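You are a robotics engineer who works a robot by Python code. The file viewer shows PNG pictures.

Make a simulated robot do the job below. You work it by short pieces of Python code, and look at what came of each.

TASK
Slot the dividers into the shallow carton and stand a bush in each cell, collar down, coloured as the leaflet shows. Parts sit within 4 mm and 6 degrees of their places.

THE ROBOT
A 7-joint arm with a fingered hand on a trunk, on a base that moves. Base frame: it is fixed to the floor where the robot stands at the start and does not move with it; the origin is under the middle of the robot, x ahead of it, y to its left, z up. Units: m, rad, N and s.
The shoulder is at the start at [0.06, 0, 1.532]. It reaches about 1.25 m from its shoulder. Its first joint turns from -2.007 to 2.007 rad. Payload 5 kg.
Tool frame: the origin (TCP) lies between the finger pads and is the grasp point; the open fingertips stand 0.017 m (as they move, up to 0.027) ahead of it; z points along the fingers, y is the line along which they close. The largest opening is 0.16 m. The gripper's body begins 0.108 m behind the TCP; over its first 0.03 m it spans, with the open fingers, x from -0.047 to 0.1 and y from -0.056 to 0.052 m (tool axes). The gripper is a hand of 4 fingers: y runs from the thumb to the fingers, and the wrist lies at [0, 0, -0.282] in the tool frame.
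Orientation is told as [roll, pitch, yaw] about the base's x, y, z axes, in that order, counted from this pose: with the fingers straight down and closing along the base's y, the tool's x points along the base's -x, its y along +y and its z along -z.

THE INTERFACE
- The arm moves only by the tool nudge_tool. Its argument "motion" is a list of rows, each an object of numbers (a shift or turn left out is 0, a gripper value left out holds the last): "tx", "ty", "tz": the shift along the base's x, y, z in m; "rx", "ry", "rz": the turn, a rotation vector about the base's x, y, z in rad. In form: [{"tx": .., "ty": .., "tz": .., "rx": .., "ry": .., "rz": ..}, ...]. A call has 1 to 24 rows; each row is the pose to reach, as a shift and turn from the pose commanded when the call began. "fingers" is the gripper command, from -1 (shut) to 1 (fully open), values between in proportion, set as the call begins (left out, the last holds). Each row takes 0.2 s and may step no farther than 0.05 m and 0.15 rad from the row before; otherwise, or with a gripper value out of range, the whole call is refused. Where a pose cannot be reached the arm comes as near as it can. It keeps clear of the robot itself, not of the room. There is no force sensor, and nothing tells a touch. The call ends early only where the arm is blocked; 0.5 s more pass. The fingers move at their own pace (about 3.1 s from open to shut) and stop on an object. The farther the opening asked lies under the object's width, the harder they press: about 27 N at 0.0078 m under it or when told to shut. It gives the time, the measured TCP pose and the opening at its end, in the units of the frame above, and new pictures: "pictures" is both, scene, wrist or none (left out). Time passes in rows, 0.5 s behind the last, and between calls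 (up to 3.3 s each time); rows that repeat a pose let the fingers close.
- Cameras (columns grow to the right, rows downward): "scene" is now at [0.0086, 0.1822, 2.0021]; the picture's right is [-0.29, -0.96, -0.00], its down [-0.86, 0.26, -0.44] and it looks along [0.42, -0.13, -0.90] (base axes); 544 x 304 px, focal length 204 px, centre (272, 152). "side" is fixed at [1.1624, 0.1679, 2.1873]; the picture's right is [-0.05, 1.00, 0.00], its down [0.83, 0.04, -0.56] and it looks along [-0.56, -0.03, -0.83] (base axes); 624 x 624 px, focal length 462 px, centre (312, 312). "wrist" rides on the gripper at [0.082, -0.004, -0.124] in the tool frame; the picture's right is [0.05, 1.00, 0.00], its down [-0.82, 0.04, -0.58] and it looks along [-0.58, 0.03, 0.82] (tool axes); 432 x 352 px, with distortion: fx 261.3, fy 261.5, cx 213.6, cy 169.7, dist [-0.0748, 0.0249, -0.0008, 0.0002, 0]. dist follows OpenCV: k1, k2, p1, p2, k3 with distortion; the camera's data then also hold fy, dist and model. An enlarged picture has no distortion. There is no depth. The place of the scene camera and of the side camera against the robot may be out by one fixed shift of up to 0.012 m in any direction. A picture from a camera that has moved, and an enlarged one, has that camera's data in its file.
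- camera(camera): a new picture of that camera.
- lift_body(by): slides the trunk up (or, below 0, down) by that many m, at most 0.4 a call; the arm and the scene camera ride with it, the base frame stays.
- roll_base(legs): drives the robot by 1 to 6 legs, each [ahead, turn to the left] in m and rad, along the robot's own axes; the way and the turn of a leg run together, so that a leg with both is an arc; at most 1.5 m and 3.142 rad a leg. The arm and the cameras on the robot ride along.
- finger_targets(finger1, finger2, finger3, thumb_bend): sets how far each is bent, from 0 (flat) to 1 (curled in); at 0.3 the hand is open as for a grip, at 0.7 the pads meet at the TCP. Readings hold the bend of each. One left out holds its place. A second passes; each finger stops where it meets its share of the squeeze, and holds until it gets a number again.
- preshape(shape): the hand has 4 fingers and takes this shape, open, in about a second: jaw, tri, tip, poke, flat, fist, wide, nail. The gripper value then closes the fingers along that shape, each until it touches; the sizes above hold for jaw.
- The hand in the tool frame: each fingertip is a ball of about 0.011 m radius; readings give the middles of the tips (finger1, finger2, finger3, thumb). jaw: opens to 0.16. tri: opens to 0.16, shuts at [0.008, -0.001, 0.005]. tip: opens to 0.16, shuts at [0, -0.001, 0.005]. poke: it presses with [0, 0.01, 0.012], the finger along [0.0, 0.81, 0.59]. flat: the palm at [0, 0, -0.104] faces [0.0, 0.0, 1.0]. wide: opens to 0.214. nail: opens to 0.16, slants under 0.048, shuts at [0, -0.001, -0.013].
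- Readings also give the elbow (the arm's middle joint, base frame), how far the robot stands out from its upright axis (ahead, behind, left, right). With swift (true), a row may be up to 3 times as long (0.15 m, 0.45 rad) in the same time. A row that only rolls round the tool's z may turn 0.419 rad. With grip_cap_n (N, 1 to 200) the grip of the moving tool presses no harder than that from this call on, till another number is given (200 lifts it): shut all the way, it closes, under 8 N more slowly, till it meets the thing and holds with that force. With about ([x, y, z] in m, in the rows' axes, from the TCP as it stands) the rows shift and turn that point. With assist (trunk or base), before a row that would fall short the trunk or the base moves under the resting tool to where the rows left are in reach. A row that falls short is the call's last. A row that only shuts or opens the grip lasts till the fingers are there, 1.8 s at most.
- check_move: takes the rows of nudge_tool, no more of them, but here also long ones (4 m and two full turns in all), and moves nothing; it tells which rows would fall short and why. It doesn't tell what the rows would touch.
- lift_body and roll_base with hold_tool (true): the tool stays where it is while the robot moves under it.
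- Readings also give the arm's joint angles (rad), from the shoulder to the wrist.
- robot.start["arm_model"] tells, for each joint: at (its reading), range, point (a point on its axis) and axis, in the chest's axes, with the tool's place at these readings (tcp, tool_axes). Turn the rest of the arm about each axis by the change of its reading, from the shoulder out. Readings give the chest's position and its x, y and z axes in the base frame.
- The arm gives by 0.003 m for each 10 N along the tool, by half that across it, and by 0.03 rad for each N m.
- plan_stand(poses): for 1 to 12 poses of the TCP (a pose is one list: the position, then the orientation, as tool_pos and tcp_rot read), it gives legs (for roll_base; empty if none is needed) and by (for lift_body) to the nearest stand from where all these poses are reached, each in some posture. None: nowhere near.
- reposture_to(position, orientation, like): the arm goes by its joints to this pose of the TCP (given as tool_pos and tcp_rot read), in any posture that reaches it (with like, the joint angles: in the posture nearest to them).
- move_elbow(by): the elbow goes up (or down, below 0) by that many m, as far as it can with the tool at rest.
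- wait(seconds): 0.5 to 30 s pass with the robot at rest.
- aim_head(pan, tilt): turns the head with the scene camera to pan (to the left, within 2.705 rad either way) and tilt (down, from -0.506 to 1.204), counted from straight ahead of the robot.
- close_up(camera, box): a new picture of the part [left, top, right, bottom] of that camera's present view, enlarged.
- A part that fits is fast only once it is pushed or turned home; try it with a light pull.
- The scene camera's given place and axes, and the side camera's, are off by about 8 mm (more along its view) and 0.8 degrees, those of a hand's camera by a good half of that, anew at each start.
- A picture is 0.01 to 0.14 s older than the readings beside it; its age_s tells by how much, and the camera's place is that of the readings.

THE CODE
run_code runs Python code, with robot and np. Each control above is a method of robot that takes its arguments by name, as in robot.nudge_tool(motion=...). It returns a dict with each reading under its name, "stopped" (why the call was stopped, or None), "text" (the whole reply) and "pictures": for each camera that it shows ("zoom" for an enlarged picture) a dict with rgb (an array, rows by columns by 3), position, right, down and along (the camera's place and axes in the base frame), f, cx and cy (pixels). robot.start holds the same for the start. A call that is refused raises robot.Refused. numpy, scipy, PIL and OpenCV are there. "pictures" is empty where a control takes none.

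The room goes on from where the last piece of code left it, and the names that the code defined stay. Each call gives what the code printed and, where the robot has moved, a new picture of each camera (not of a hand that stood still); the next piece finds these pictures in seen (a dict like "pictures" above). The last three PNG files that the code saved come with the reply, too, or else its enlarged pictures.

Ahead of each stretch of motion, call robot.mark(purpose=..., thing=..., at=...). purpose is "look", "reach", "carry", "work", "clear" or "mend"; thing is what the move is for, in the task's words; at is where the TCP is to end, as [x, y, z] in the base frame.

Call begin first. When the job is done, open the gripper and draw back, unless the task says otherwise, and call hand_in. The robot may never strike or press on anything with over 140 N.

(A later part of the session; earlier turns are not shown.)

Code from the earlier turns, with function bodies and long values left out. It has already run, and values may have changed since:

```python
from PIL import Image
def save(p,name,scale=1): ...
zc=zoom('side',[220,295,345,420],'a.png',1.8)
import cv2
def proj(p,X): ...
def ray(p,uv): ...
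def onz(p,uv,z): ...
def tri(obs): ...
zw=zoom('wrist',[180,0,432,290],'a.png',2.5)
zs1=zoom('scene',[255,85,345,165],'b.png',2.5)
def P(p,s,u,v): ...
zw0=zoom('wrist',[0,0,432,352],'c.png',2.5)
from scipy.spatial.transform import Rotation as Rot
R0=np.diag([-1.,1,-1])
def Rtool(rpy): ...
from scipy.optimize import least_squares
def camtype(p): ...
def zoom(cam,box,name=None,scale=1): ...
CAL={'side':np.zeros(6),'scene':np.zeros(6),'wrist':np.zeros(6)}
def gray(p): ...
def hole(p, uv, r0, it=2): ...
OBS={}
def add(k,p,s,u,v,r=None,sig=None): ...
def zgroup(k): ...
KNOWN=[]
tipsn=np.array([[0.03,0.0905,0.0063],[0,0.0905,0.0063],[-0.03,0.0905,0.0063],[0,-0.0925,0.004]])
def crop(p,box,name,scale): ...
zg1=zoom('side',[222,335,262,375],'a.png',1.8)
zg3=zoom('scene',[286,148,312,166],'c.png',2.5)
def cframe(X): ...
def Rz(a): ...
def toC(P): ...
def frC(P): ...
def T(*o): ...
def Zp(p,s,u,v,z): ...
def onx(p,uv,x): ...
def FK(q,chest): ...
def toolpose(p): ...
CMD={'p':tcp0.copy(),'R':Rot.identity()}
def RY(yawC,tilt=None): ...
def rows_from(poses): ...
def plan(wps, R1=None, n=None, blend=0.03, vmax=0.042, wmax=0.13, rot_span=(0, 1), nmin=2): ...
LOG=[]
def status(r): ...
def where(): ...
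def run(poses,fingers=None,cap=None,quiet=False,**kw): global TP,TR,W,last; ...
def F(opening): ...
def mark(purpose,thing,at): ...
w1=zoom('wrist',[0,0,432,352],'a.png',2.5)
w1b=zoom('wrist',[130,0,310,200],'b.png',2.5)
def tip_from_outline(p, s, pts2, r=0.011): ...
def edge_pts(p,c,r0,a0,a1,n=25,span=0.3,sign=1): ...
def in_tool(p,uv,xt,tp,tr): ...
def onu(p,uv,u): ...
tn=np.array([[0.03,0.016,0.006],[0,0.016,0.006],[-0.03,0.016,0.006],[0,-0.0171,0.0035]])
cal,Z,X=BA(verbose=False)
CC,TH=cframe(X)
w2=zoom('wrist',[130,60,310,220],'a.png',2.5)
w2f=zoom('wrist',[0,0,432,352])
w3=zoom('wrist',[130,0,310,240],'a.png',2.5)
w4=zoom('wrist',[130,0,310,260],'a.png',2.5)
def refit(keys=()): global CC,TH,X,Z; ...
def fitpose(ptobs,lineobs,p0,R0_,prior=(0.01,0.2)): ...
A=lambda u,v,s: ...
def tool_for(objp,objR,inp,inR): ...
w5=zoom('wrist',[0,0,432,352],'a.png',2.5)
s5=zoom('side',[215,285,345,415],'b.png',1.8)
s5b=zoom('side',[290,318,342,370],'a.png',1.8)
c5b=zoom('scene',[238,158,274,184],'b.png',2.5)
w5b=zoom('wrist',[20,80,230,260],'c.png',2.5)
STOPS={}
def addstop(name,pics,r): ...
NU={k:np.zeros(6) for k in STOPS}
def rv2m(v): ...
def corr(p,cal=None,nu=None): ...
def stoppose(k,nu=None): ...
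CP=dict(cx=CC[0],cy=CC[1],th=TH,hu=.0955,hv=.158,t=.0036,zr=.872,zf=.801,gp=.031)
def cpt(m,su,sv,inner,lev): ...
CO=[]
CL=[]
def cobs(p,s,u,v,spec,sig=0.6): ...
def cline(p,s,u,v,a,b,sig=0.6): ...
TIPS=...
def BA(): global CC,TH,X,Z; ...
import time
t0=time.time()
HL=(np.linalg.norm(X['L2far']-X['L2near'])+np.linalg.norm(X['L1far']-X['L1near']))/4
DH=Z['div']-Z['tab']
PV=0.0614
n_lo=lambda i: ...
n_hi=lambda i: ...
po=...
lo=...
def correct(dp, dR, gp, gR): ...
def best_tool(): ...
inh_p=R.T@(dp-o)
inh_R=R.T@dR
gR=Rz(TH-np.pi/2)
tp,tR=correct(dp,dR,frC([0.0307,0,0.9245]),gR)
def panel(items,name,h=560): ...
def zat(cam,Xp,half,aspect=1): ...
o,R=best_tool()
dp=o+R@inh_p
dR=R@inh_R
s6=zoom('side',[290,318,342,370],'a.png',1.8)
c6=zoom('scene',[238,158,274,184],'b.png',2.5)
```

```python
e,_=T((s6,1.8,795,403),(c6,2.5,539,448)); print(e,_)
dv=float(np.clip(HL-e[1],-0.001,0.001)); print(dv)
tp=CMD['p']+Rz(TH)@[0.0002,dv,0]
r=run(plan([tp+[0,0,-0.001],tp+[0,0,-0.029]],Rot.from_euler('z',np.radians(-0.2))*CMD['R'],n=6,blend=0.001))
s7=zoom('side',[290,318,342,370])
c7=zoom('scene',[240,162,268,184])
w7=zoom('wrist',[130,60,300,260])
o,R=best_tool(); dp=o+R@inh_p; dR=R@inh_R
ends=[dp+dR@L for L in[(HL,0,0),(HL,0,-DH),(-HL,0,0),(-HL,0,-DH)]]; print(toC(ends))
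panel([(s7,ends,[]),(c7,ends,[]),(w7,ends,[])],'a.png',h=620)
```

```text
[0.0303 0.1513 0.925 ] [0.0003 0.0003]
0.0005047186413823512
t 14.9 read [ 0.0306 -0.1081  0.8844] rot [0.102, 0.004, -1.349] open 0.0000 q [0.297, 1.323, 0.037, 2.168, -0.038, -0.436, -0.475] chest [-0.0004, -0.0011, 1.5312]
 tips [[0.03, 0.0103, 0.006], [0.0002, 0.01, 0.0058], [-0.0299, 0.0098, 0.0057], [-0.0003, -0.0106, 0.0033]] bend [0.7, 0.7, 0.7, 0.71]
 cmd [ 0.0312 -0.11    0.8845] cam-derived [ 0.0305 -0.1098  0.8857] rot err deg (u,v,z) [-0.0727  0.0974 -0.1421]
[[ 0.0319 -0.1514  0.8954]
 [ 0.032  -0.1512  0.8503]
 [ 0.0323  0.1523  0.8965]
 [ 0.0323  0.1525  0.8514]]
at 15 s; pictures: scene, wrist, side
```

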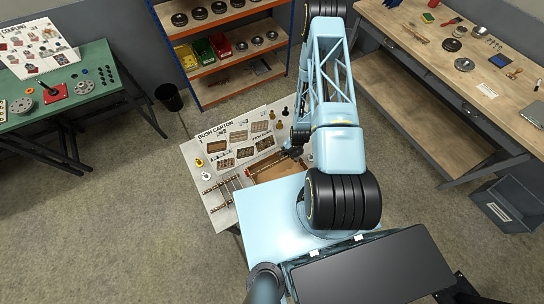

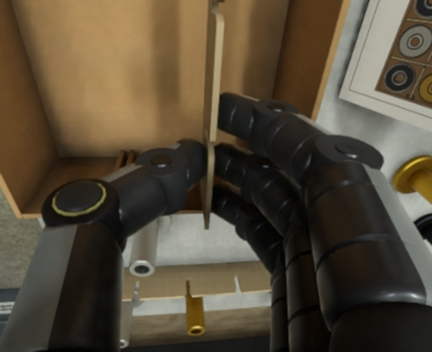

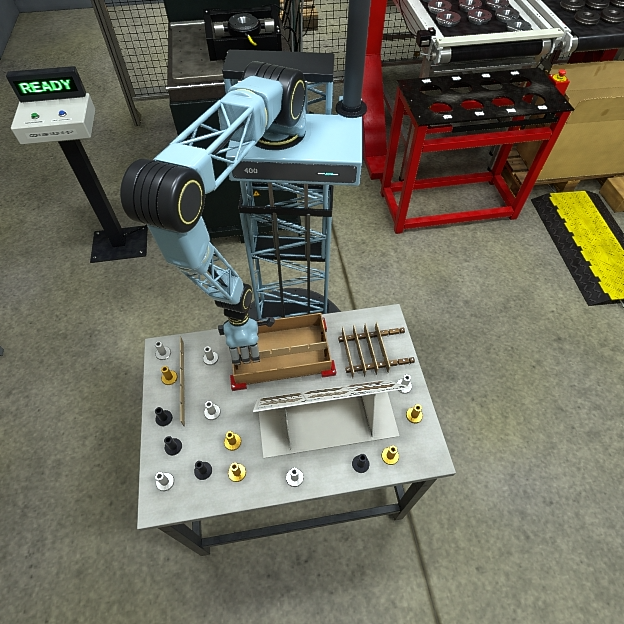

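View /workdir/runs/start0/a.png

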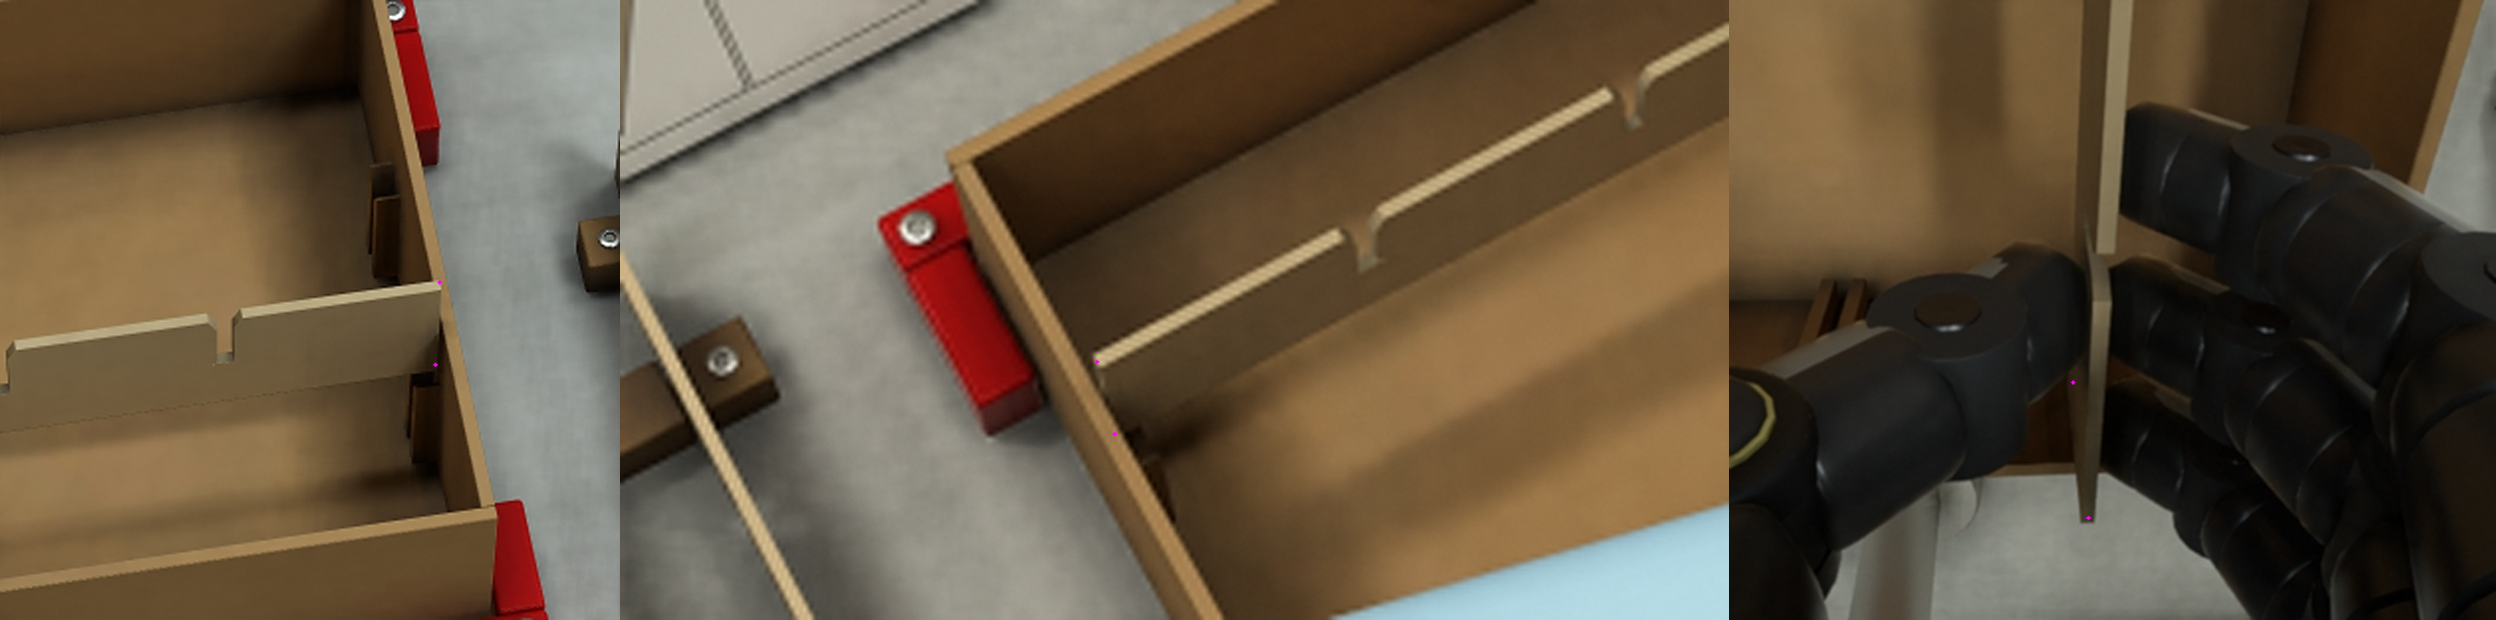

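```python
tp=CMD['p']+Rz(TH)@[-0.0015,0,0]
r=run(plan([tp+[0,0,-0.002],tp+[0,0,-0.026]],n=6,blend=0.002))
s7=zoom('side',[295,325,340,370])
w7=zoom('wrist',[130,60,300,260])
o,R=best_tool(); dp=o+R@inh_p; dR=R@inh_R
ends=[dp+dR@L for L in[(HL,0,0),(HL,0,-DH),(-HL,0,0),(-HL,0,-DH)]]; print(toC(ends))
panel([(s7,ends,[]),(w7,ends,[])],'a.png',h=600)
```

```text
t 16.4 read [ 0.0284 -0.1082  0.8594] rot [0.101, 0.004, -1.349] open 0.0000 q [0.297, 1.377, 0.035, 2.124, -0.044, -0.449, -0.473] chest [-0.0003, -0.0011, 1.5312]
 tips [[0.03, 0.0103, 0.006], [0.0002, 0.01, 0.0058], [-0.0299, 0.0098, 0.0057], [-0.0003, -0.0106, 0.0033]] bend [0.7, 0.7, 0.7, 0.71]
 cmd [ 0.0297 -0.11    0.8585] cam-derived [ 0.0284 -0.1099  0.8591] rot err deg (u,v,z) [-0.0061  0.2062 -0.0755]
[[ 0.0298 -0.1515  0.8695]
 [ 0.0298 -0.1513  0.8244]
 [ 0.03    0.1522  0.8708]
 [ 0.0299  0.1524  0.8257]]
at 16 s; pictures: scene, wrist, side, a.png
```

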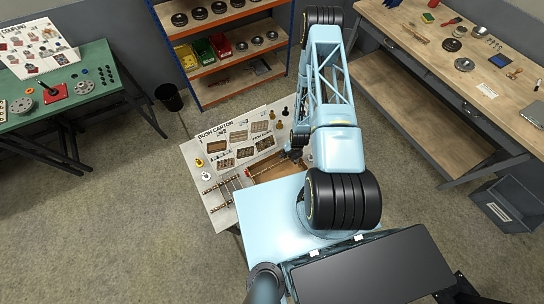

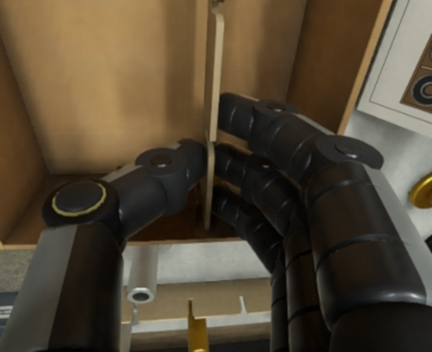

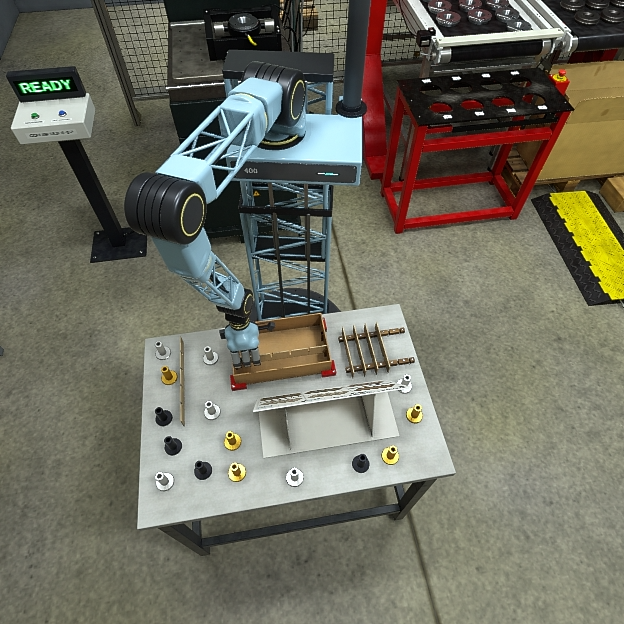

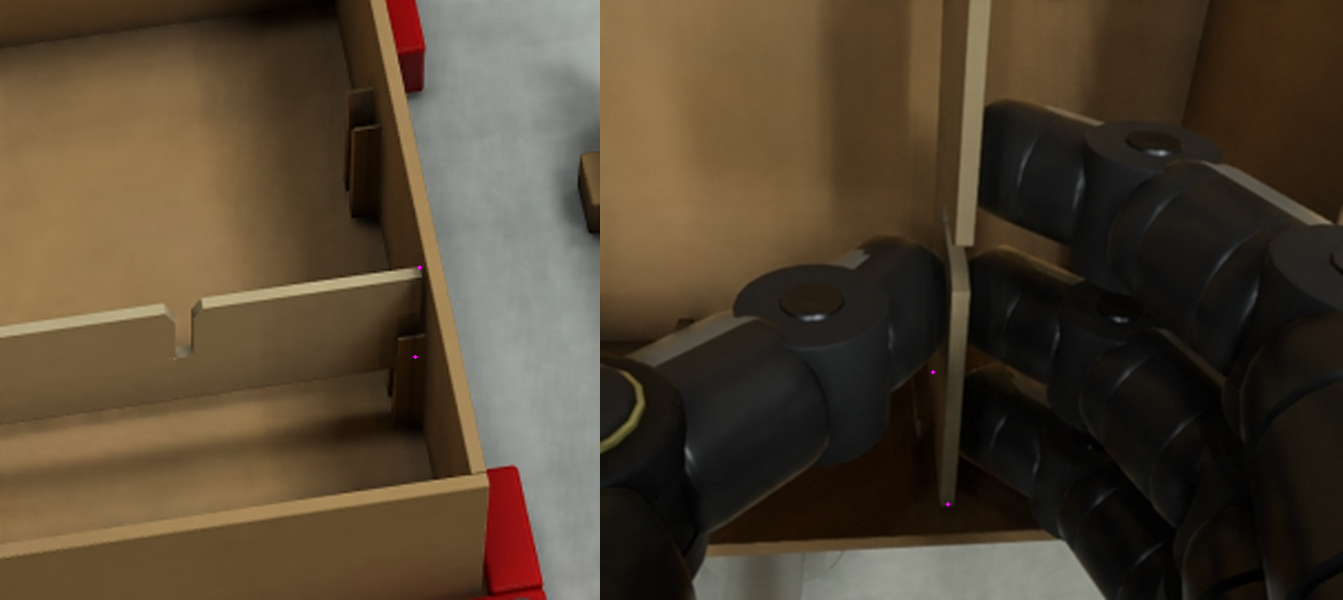

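```python
mark('clear','long divider',CMD['p'])
r=run([(CMD['p'].copy(),CMD['R'])],fingers=F(0.013))
s7=zoom('side',[262,320,340,385])
w7=zoom('wrist',[130,0,300,260])
ZT=CP['zf']+DH
ends=[frC([0.0307,v,ZT]) for v in(-HL,HL,-n_lo(0),-n_lo(1),n_lo(0),n_lo(1),n_hi(0))]
panel([(s7,ends,[]),(w7,ends,[])],'a.png',h=600)
```

```text
t 17.6 read [ 0.0284 -0.1082  0.8592] rot [0.103, 0.003, -1.348] open 0.0142 q [0.297, 1.379, 0.035, 2.124, -0.044, -0.449, -0.473] chest [-0.0003, -0.0011, 1.5311]
 tips [[0.0299, 0.0171, 0.0059], [0.0005, 0.0166, 0.006], [-0.0298, 0.0172, 0.0062], [0.0001, -0.0189, 0.0042]] bend [0.67, 0.67, 0.67, 0.66]
 cmd [ 0.0297 -0.11    0.8585] cam-derived [ 0.0284 -0.1099  0.8589] rot err deg (u,v,z) [-0.0037  0.181  -0.0729]
at 18 s; pictures: scene, wrist, side, a.png
```

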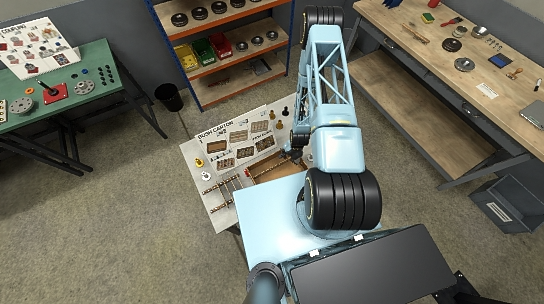

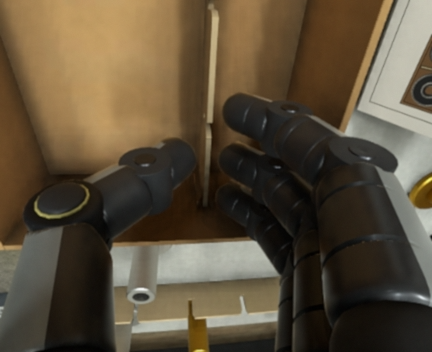

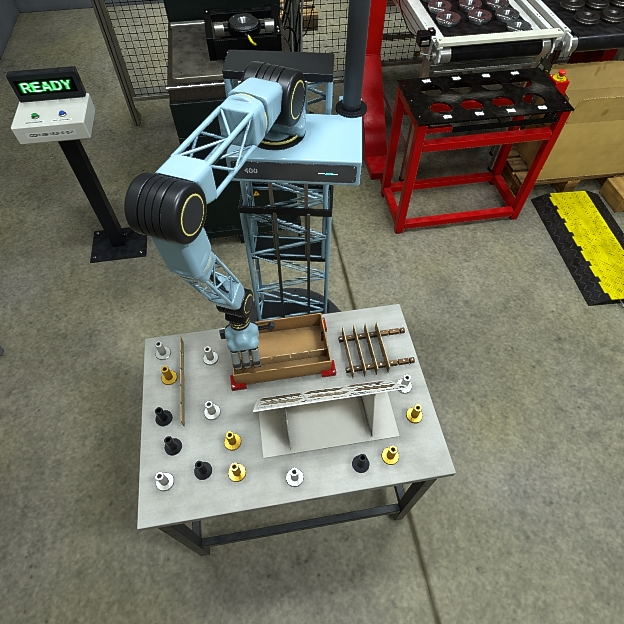

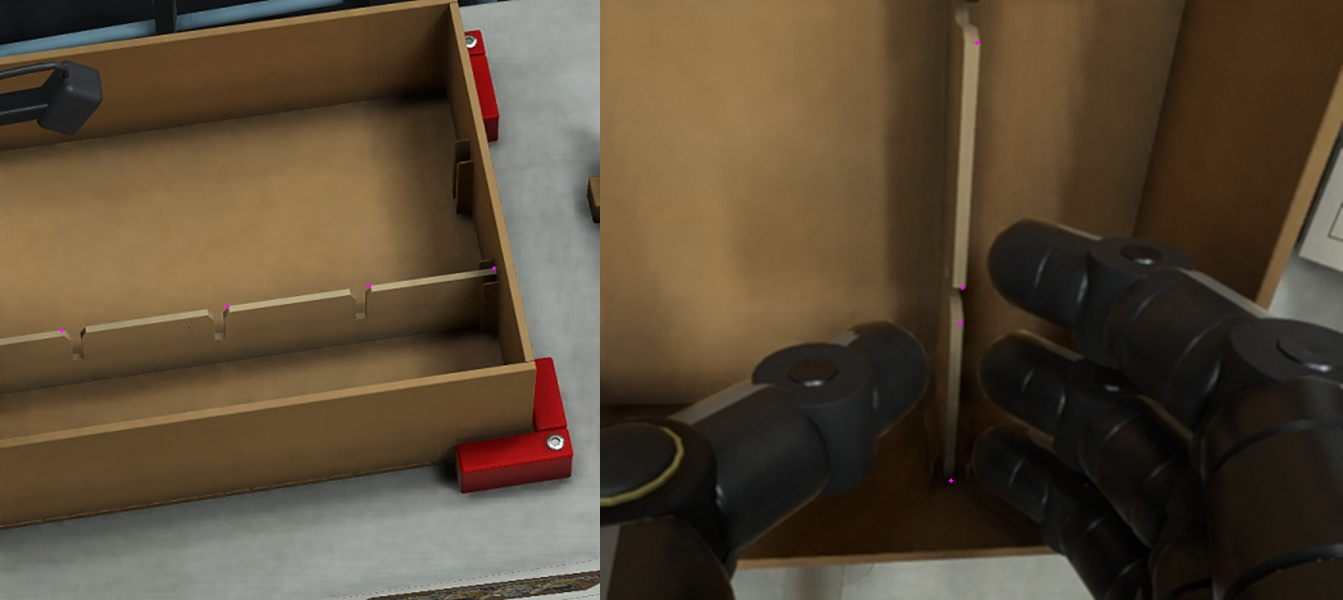

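```python
print({k:toC(X[k]).round(4).tolist() for k in X if k.endswith('top')})
L1c=toC((X['L1near']+X['L1far'])/2); print(L1c)
g=frC([L1c[0]+0.0154,L1c[1],Z['div']-0.008])
up=CMD['p']+[0,0,0.062]
ps=plan([up,np.r_[g[:2],0.915],g],RY(0.1),blend=[0.025,0.025],rot_span=(0.12,0.82),vmax=0.035,wmax=0.14)
print(len(ps)); print(robot.check_move(motion=rows_from(ps))['text'])
tp=frC([-0.0307,0.015,0.92])
ps2=[(g,RY(0)),(g+[0,0,0.085],RY(0)),(tp,RY(90,[0,5.9,0])),(tp-[0,0,0.08],RY(90,[0,5.9,0]))]
print(robot.check_move(motion=rows_from([(up,CMD['R'])]+ps2))['text'])
```

```text
{'S1top': [-0.0664, -0.3938, 0.8655], 'G1top': [0.0304, -0.3722, 0.8655], 'K1top': [0.1695, -0.3882, 0.8655], 'K2top': [0.2656, -0.3589, 0.8655], 'S2top': [-0.0209, -0.2352, 0.8655], 'S3top': [0.1735, -0.238, 0.8655], 'G2top': [0.2797, -0.1812, 0.8655], 'S5top': [0.1852, 0.3831, 0.8655], 'S4top': [0.3653, -0.3821, 0.8655], 'K3top': [0.3515, -0.2726, 0.8655], 'G3top': [0.3734, -0.1747, 0.8655], 'G4top': [0.2875, 0.3876, 0.8655], 'G5top': [0.399, 0.28, 0.8655], 'K4top': [0.4077, 0.1882, 0.8655], 'S6top': [0.4148, -0.0102, 0.8655]}
[ 0.0527 -0.327   0.8438]
20
every row is in reach
fingertips at the last pose, as now bent (base frame): [[0.505, -0.281, 0.83], [0.534, -0.275, 0.83], [0.563, -0.268, 0.83], [0.542, -0.31, 0.832]]
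every row is in reach
fingertips at the last pose, as now bent (base frame): [[0.356, -0.013, 0.836], [0.349, 0.017, 0.836], [0.342, 0.046, 0.836], [0.384, 0.025, 0.834]]
at 18 s; pictures: scene, wrist, side
```

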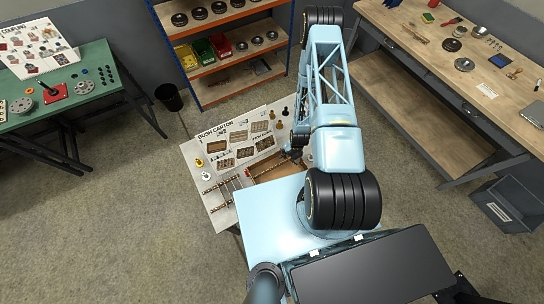

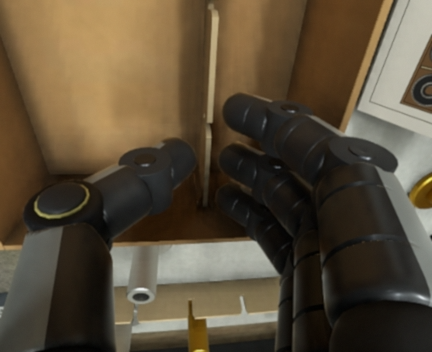

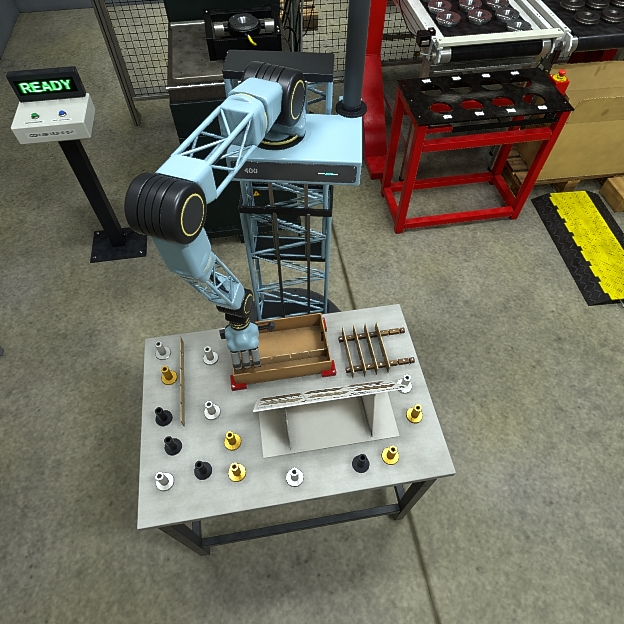

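```python
ps=plan([up,np.r_[g[:2],0.92],np.r_[g[:2],0.87]],RY(0.1),blend=[0.025,0.03],rot_span=(0.14,0.92),vmax=0.035,wmax=0.14)
mark('reach','second long divider',g)
r=run(ps)
w8=zoom('wrist',[0,0,432,352],'a.png',2.2)
o,R=best_tool(); print(toC(o))
print(proj(corr(w8),[X['L1far'],X['G1top'],X['K1top'],X['S3top'],X['K2top']])*2.2)
```

```text
t 21.5 read [ 0.0673 -0.3253  0.8697] rot [0.001, 0.003, 0.226] open 0.0140 q [0.634, 1.333, 0.096, 1.763, -1.089, 0.108, -1.316] chest [-0.0002, -0.0013, 1.5312]
 tips [[0.0299, 0.0167, 0.0062], [0.0005, 0.0166, 0.006], [-0.0298, 0.0172, 0.0062], [-0.0002, -0.0198, 0.0041]] bend [0.67, 0.67, 0.67, 0.66]
 cmd [ 0.0681 -0.327   0.87  ] cam-derived [ 0.0686 -0.3268  0.8703] rot err deg (u,v,z) [ 0.0745  0.1293 -0.1506]
[ 0.0679 -0.326   0.87  ]
[[442.9383 570.7716]
 [273.5781 209.5984]
 [285.7738 560.9815]
 [664.5729 578.5352]
 [372.8125 682.0605]]
at 22 s; pictures: scene, wrist, side, a.png
```

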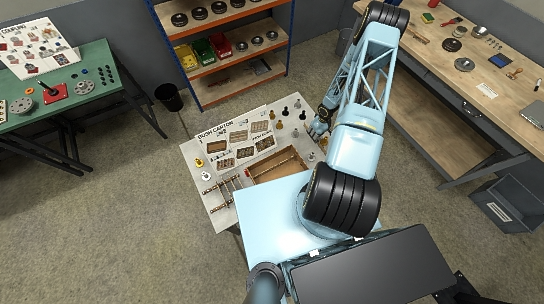

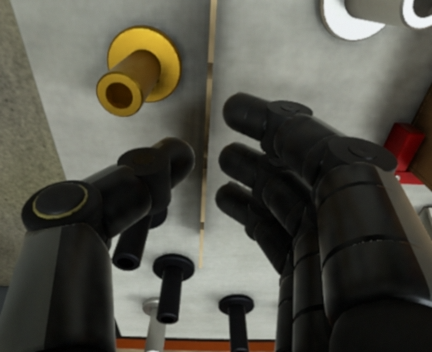

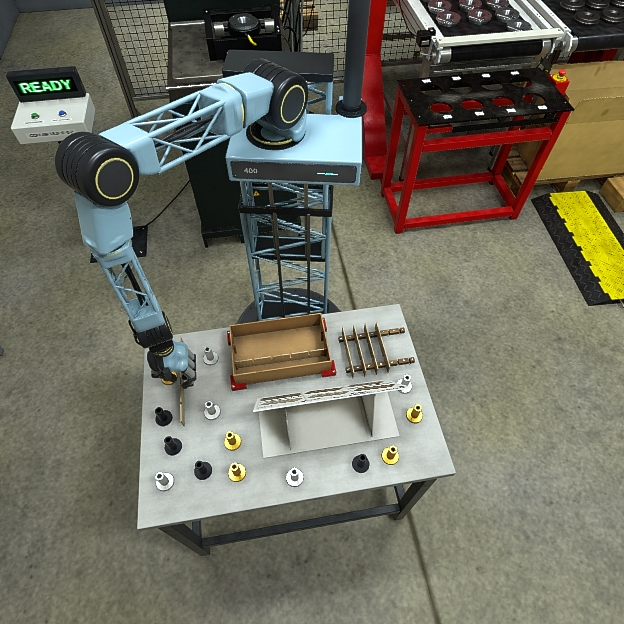

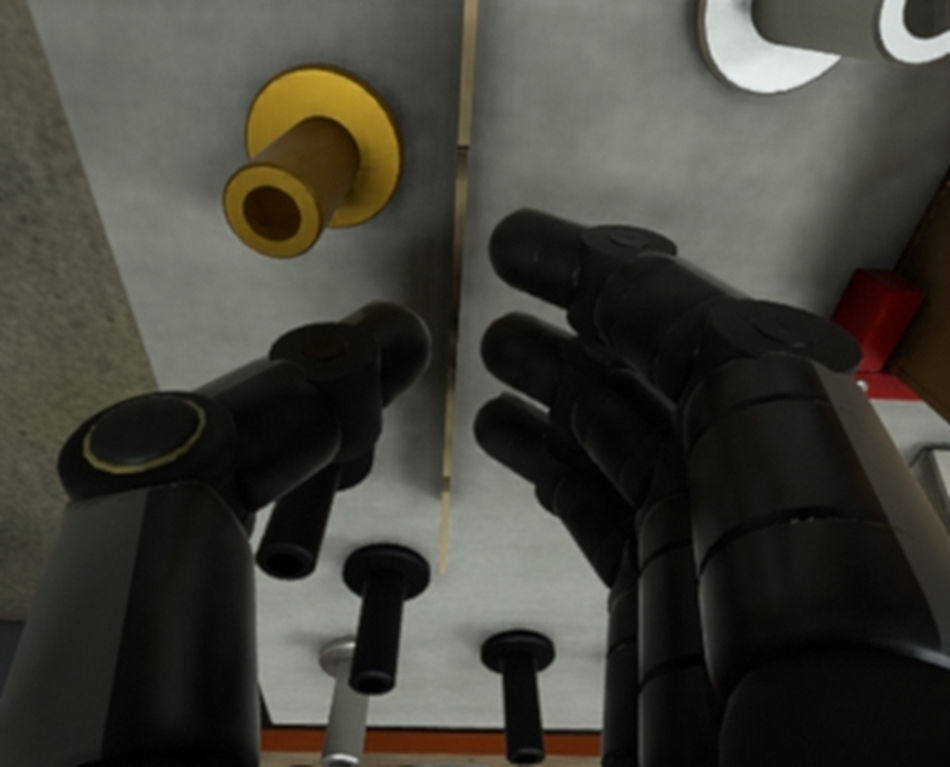

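```python
addstop('s8',[w8],last); NU['s8']=np.zeros(6)
add('G1top',w8,2.2,272,213,28,sig=.8); add('L1far',w8,2.2,442,574); add('K1top',w8,2.2,288,561,sig=1); add('K2top',w8,2.2,372,684,sig=1); add('K3top',w8,2.2,527,755,sig=1)
r=run(plan([g+Rz(TH)@[0,-0.0003,0]],n=4),quiet=True)
o,R=best_tool(); gx=toC(o)[0]-L1c[0]
r=run([(CMD['p'].copy(),CMD['R'])],fingers=-1)
assert last['opening']<0.004
inp=np.array([gx,0.0024,-0.0085]); inR=R0@Rot.from_rotvec(np.radians([-5.9,0,0])).as_matrix()
gR=Rz(TH+np.pi/2)
tp,tR=tool_for(frC([-0.0307,0,0.927]),gR,inp,inR)
mark('carry','second long divider',tp-[0,0,0.078])
ps=plan([np.r_[CMD['p'][:2],0.935],tp+[0,0,0.012],tp],tR,blend=[0.018,0.01],rot_span=(0.2,1),vmax=0.035,wmax=0.12); print(len(ps))
r=run(ps)
sA=zoom('side',[222,310,337,385],'a.png',2)
wA=zoom('wrist',[90,0,340,352],'b.png',2.2)
cA=zoom('scene',[238,140,312,190],'c.png',2.2)
```

```text
t 23.7 read [ 0.0675 -0.3255  0.8362] rot [0.001, 0.003, 0.226] open 0.0004 q [0.616, 1.398, 0.079, 1.707, -1.089, 0.089, -1.307] chest [-0.0003, -0.0013, 1.5311]
 tips [[0.0299, 0.0084, 0.0064], [-0.0008, 0.0086, 0.0054], [-0.0303, 0.0092, 0.0053], [-0.0003, -0.0125, 0.003]] bend [0.71, 0.71, 0.71, 0.69]
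 cmd [ 0.0681 -0.3273  0.8358] cam-derived [ 0.0682 -0.3263  0.8368] rot err deg (u,v,z) [ 0.1689  0.1402 -0.1643]
20
t 28.2 read [-0.0287  0.0172  0.918 ] rot [0.102, -0.002, 1.793] open 0.0007 q [-0.578, 1.377, -0.396, 2.293, -0.838, -0.574, -2.154] chest [0.0006, 0.0006, 1.5328]
 tips [[0.0299, 0.0084, 0.0064], [-0.0001, 0.0082, 0.0055], [-0.0303, 0.0092, 0.0053], [-0.0003, -0.0125, 0.003]] bend [0.71, 0.71, 0.71, 0.69]
 cmd [-0.0292  0.0154  0.9183] cam-derived [-0.0282  0.0175  0.9194] rot err deg (u,v,z) [ 0.2121 -0.0403 -0.1468]
at 28 s; pictures: scene, wrist, side, a.png, b.png, c.png
```

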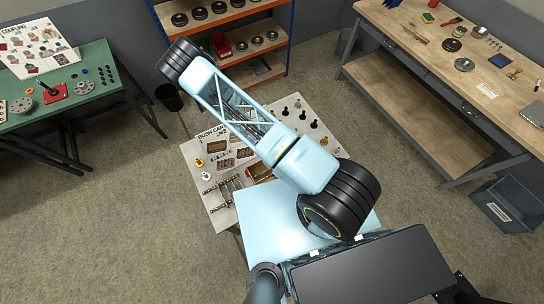

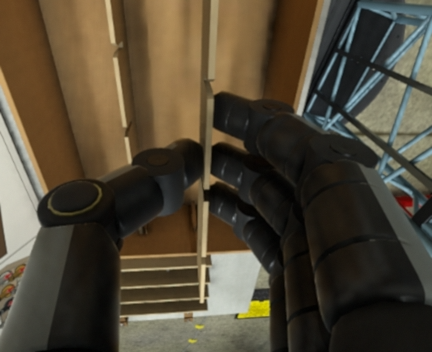

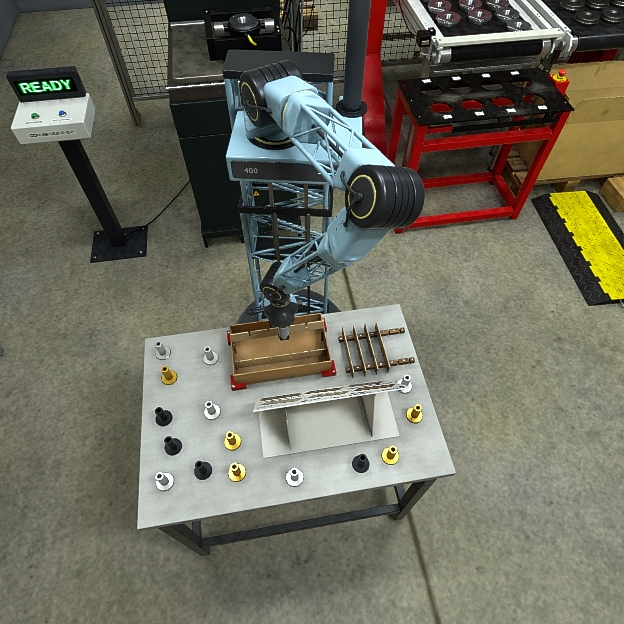

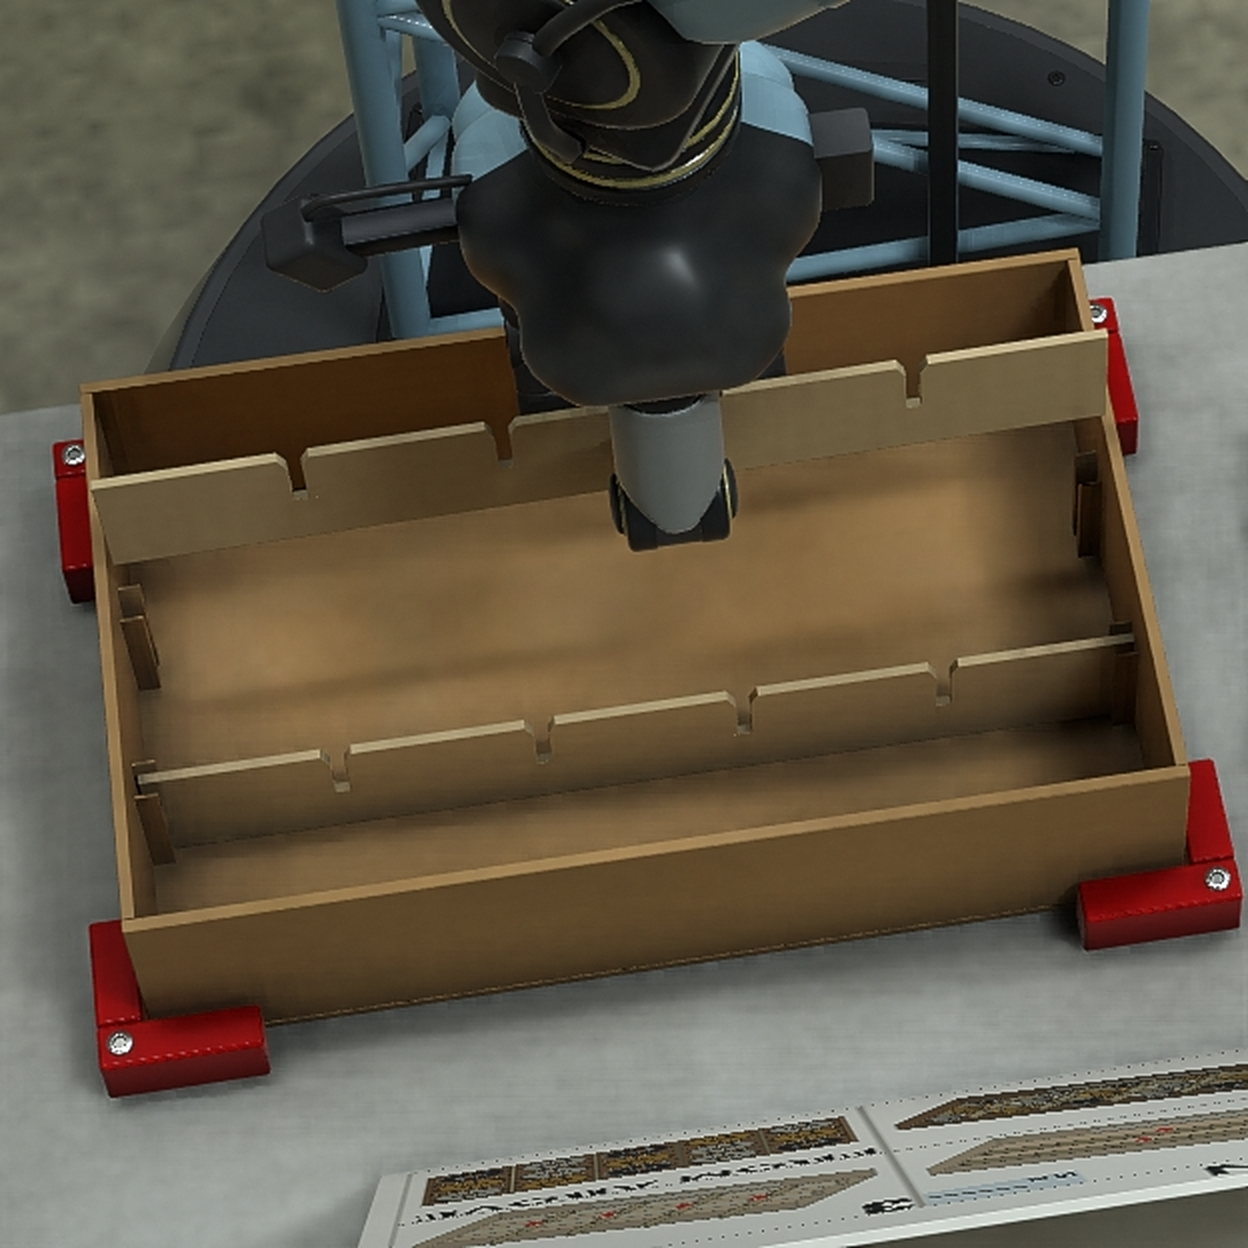

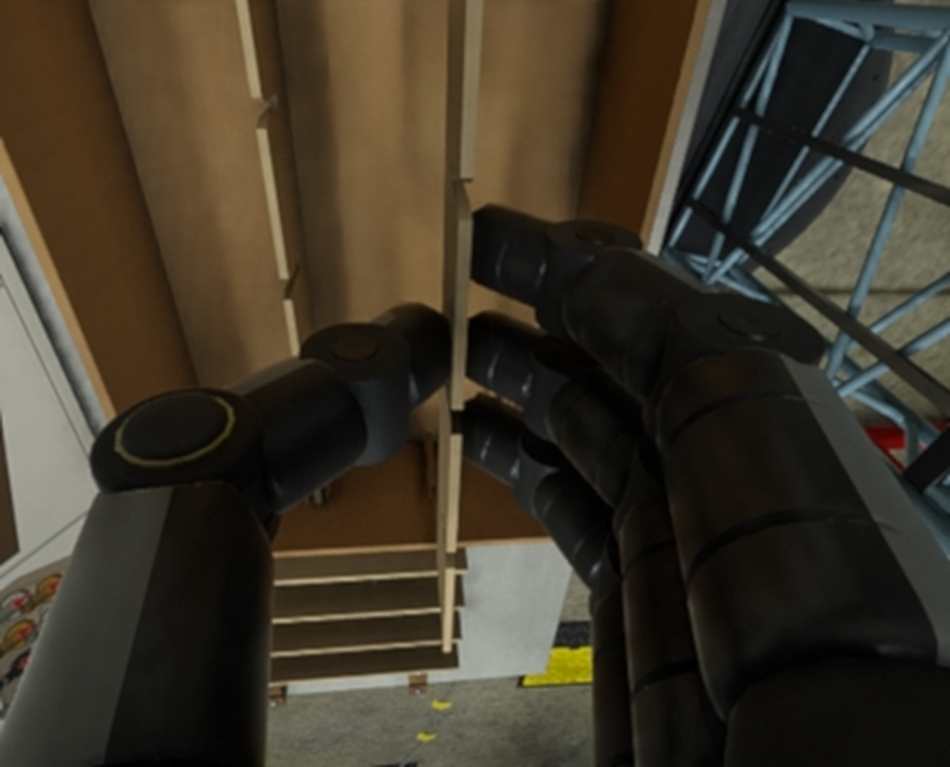

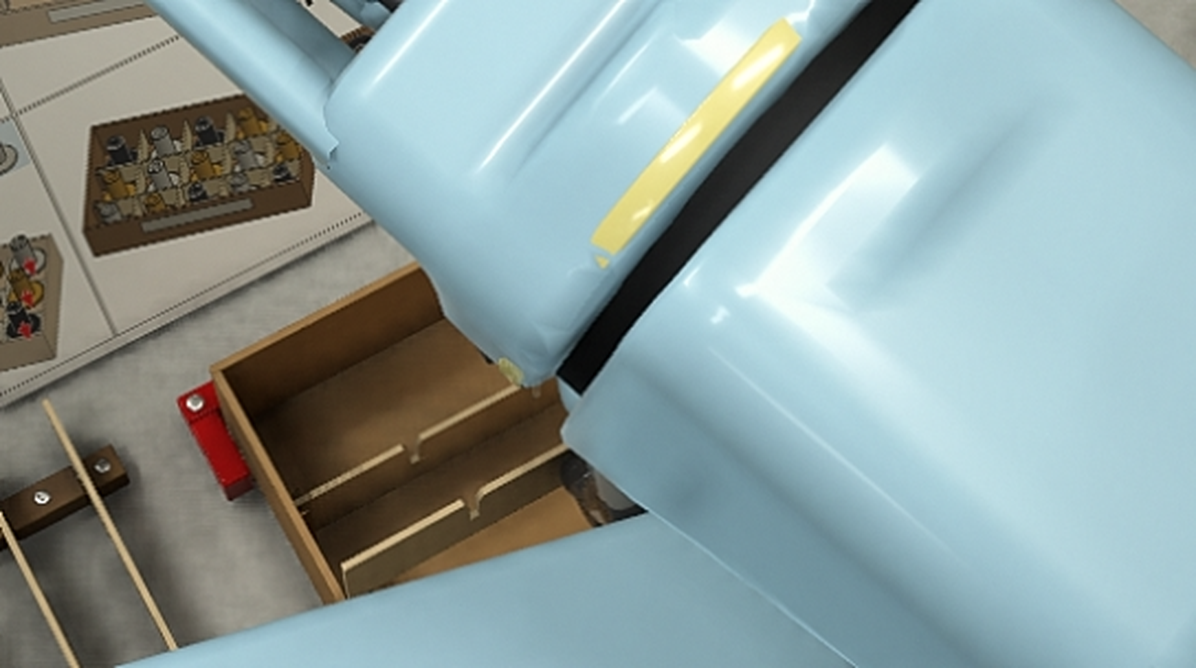

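```python
addstop('sA',[wA],last); NU['sA']=np.zeros(6)
cline(wA,2.2,711,2,(-1,-1,0,'zr'),(-1,1,0,'zr')); cline(wA,2.2,650,240,(-1,-1,0,'zr'),(-1,1,0,'zr')); cline(wA,2.2,699,2,(-1,-1,1,'zr'),(-1,1,1,'zr'))
cline(wA,2.2,280,552,(-1,1,0,'zr'),(1,1,0,'zr')); cline(wA,2.2,540,543,(-1,1,0,'zr'),(1,1,0,'zr'))
cline(wA,2.2,2,140,(1,-1,1,'zr'),(1,1,1,'zr')); cline(wA,2.2,112,410,(1,-1,1,'zr'),(1,1,1,'zr')); cline(wA,2.2,90,2,(1,-1,1,'zf'),(1,1,1,'zf'),1); cline(wA,2.2,195,380,(1,-1,1,'zf'),(1,1,1,'zf'),1)
BA()
h=-.0015
po=[(sA,A(93,490,2),(-HL,h,0),.7),(sA,A(113,564,2),(-HL,h,-DH),.7),(sA,A(1106,339,2),(HL,h,0),.7),(sA,A(1104,414,2),(HL,h,-DH),.7),
 (sA,A(276,462,2),(n_lo(0),h,0),1),(sA,A(305,457,2),(n_hi(0),h,0),1),(sA,A(897,368,2),(n_lo(3),h,0),1),(sA,A(927,364,2),(n_hi(3),h,0),1),
 (cA,A(343,567,2.2),(HL,0,0),1),(cA,A(462,503,2.2),(n_hi(3),0,0),1),
 (wA,A(447,651,2.2),(HL,0,0),1),(wA,A(467,179,2.2),(n_lo(1),0,0),1),(wA,A(458,408,2.2),(n_lo(2),0,0),1),(wA,A(451,551,2.2),(n_lo(3),0,0),1)]
lo=[(wA,A(449,3,2.2),(-0.06,h,-DH),(0.06,h,-DH),.7),(wA,A(443,280,2.2),(-0.06,h,-DH),(0.06,h,-DH),.7)]
gR=Rz(TH+np.pi/2)
dp,dR=fitpose(po,lo,frC([-0.031,0,0.927]),gR)
print(toC(dp),np.degrees(Rot.from_matrix(dR@gR.T).as_rotvec())@Rz(TH))
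for L in[(HL,0,0),(HL,0,-DH),(-HL,0,0),(-HL,0,-DH)]: print(toC(dp+dR@L))
o,R=stoppose('sA'); inh_p=R.T@(dp-o); inh_R=R.T@dR; print('tool',toC(o),'cmd',toC(CMD['p']),inh_p,np.degrees(Rot.from_matrix(R0.T@inh_R).as_rotvec()))
print('far divider',T((sA,2,957,662),(cA,2.2,402,447)),T((sA,2,928,666),(cA,2.2,421,437)))
print([Zp(sA,2,*uv,0.8485) for uv in[(138,779),(321,753),(350,749),(525,723),(553,719),(727,694),(756,690),(928,666),(957,662),(1132,638)]])
```

```text
cost 62.0 {'side': array([-0.0068, -0.0011,  0.0031,  0.0034, -0.0008, -0.005 ]), 'scene': array([ 0.0093,  0.0051,  0.0203, -0.0083,  0.0074, -0.0015]), 'wrist': array([ 0.0025, -0.0024, -0.001 , -0.0039,  0.0077, -0.0038])}
{'cx': 0.4005, 'cy': 0.0114, 'th': 0.2227, 'hu': 0.0947, 'hv': 0.1569, 't': 0.0038, 'zr': 0.8762, 'zf': 0.8053, 'gp': 0.031} deg 12.762443338516588 sd [0.0004 0.0006 0.002  0.0002 0.0003 0.0001 0.001  0.0012 0.001 ]
{'bush': 0.8658, 'div': 0.8443, 'lf': 1.0646, 'lfBR': 0.8071, 'rack': 0.8168, 'scr': 0.8233, 'tab': 0.7992}
big: []
res [-1.4 -0.6  0.1  0.4  1.  -1.5 -0.   0.5  0.8 -0.4  2.9 -0.4 -1.3  0.4 -0.1 -0.  -0.1  0.7  0.4 -0.3 -0.5 -0.2 -0.8 -1.6 -1.   0.1 -0.5 -0.2  0.3  0.5]
[-0.027   0.0011  0.9279] [0.2406 1.1202 0.6437]
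[-0.0287  0.1529  0.9286]
[-0.0296  0.1531  0.8835]
[-0.0253 -0.1508  0.9273]
[-0.0262 -0.1506  0.8822]
tool [-0.0282  0.0177  0.9184] cmd [-0.029   0.0157  0.9183] [ 0.0166 -0.0001 -0.0096] [-4.713  -0.0379  0.6931]
far divider (array([0.031 , 0.0979, 0.8488]), array([0.0002, 0.0002])) (array([0.031 , 0.0887, 0.8489]), array([0.0001, 0.0001]))
[array([ 0.0306, -0.1515,  0.8485]), array([ 0.0307, -0.0965,  0.8485]), array([ 0.0308, -0.0877,  0.8485]), array([ 0.0305, -0.0347,  0.8485]), array([ 0.0305, -0.0261,  0.8485]), array([0.0305, 0.027 , 0.8485]), array([0.0305, 0.0359, 0.8485]), array([0.0307, 0.0888, 0.8485]), array([0.0308, 0.0978, 0.8485]), array([0.0312, 0.152 , 0.8485])]
at 28 s; pictures: none, as the robot has not moved
```

```python
PV=0.0618; ZT=0.8487
n_lo=lambda i: (i-1.5)*PV-0.00445
n_hi=lambda i: (i-1.5)*PV+0.00445
tp,tR=correct(dp,dR,frC([-0.0307,0.0002,0.9245]),gR)
r=run(plan([tp],tR,n=3))
def held(pts_):
    o,R=best_tool(); return [o+R@(inh_p+inh_R@np.array(L)) for L in pts_]
E=held([(HL,h,0),(HL,h,-DH),(-HL,h,0),(-HL,h,-DH)]); print(toC(E))
a1=zoom('side',[222,330,252,360]); a2=zoom('side',[305,318,335,348])
panel([(a1,E,[]),(a2,E,[])],'a.png',h=624)
```

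```text
t 29.3 read [-0.0327  0.0162  0.9153] rot [0.085, 0.007, 1.782] open 0.0007 q [-0.599, 1.396, -0.403, 2.304, -0.792, -0.604, -2.169] chest [0.0004, 0.001, 1.5328]
 tips [[0.0299, 0.0084, 0.0064], [-0.0001, 0.0082, 0.0055], [-0.0303, 0.0092, 0.0053], [-0.0003, -0.0125, 0.003]] bend [0.71, 0.71, 0.71, 0.69]
 cmd [-0.0323  0.0148  0.9148] cam-derived [-0.0328  0.016   0.917 ] rot err deg (u,v,z) [-0.04    0.2131 -0.0285]
[[-0.0305  0.1514  0.9251]
 [-0.0307  0.1512  0.88  ]
 [-0.0304 -0.1523  0.9265]
 [-0.0306 -0.1525  0.8815]]
at 29 s; pictures: scene, wrist, side, a.png
```

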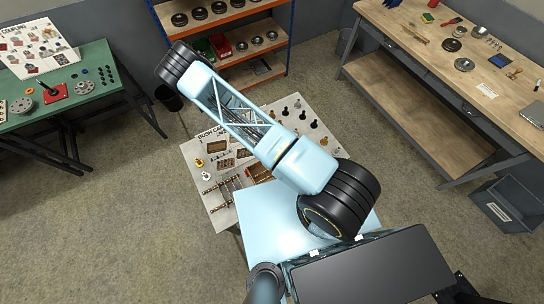

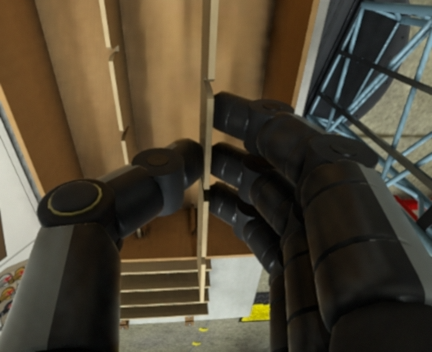

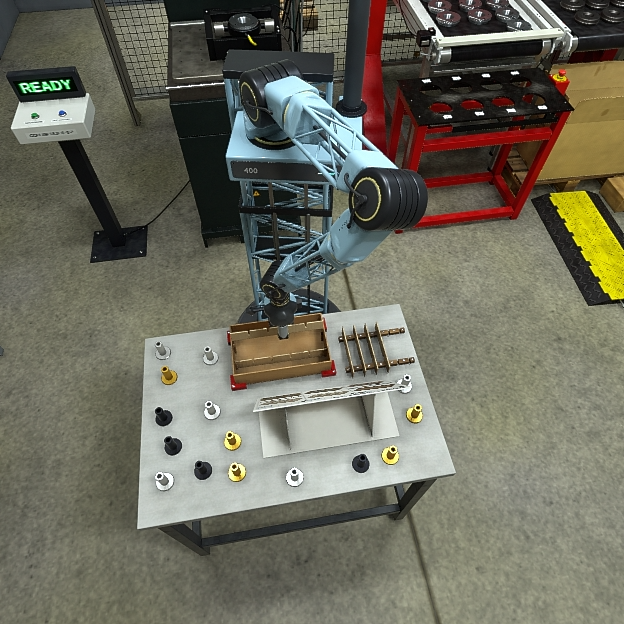

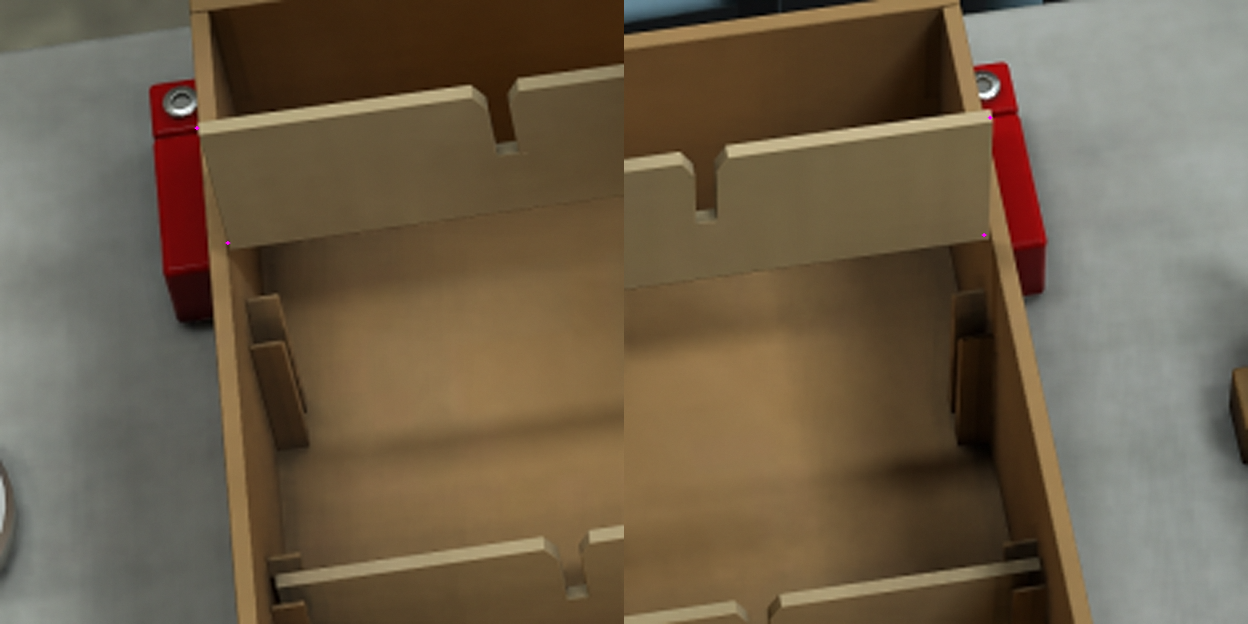

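```python
tp=CMD['p']+Rz(TH)@[0.0004,0.0005,0]
r=run(plan([tp+[0,0,-0.001],tp+[0,0,-0.0757]],n=12,blend=0.001))
E=held([(HL,h,0),(HL,h,-DH),(-HL,h,0),(-HL,h,-DH)]); print(toC(E))
a1=zoom('side',[222,333,258,369]); a2=zoom('side',[300,322,336,358])
panel([(a1,E,[]),(a2,E,[])],'a.png',h=560)
```

```text
t 32.1 read [-0.0326  0.0169  0.8398] rot [0.087, 0.007, 1.782] open 0.0007 q [-0.592, 1.543, -0.365, 2.166, -0.73, -0.606, -2.171] chest [0.0002, 0.0005, 1.531]
 tips [[0.0299, 0.0084, 0.0064], [-0.0001, 0.0082, 0.0055], [-0.0303, 0.0092, 0.0053], [-0.0003, -0.0125, 0.003]] bend [0.71, 0.71, 0.71, 0.69]
 cmd [-0.0319  0.0153  0.8391] cam-derived [-0.0327  0.0166  0.8399] rot err deg (u,v,z) [-0.1055  0.2533 -0.1379]
[[-0.0303  0.152   0.8487]
 [-0.0305  0.1518  0.8037]
 [-0.0305 -0.1516  0.8503]
 [-0.0307 -0.1519  0.8053]]
at 32 s; pictures: scene, wrist, side, a.png
```

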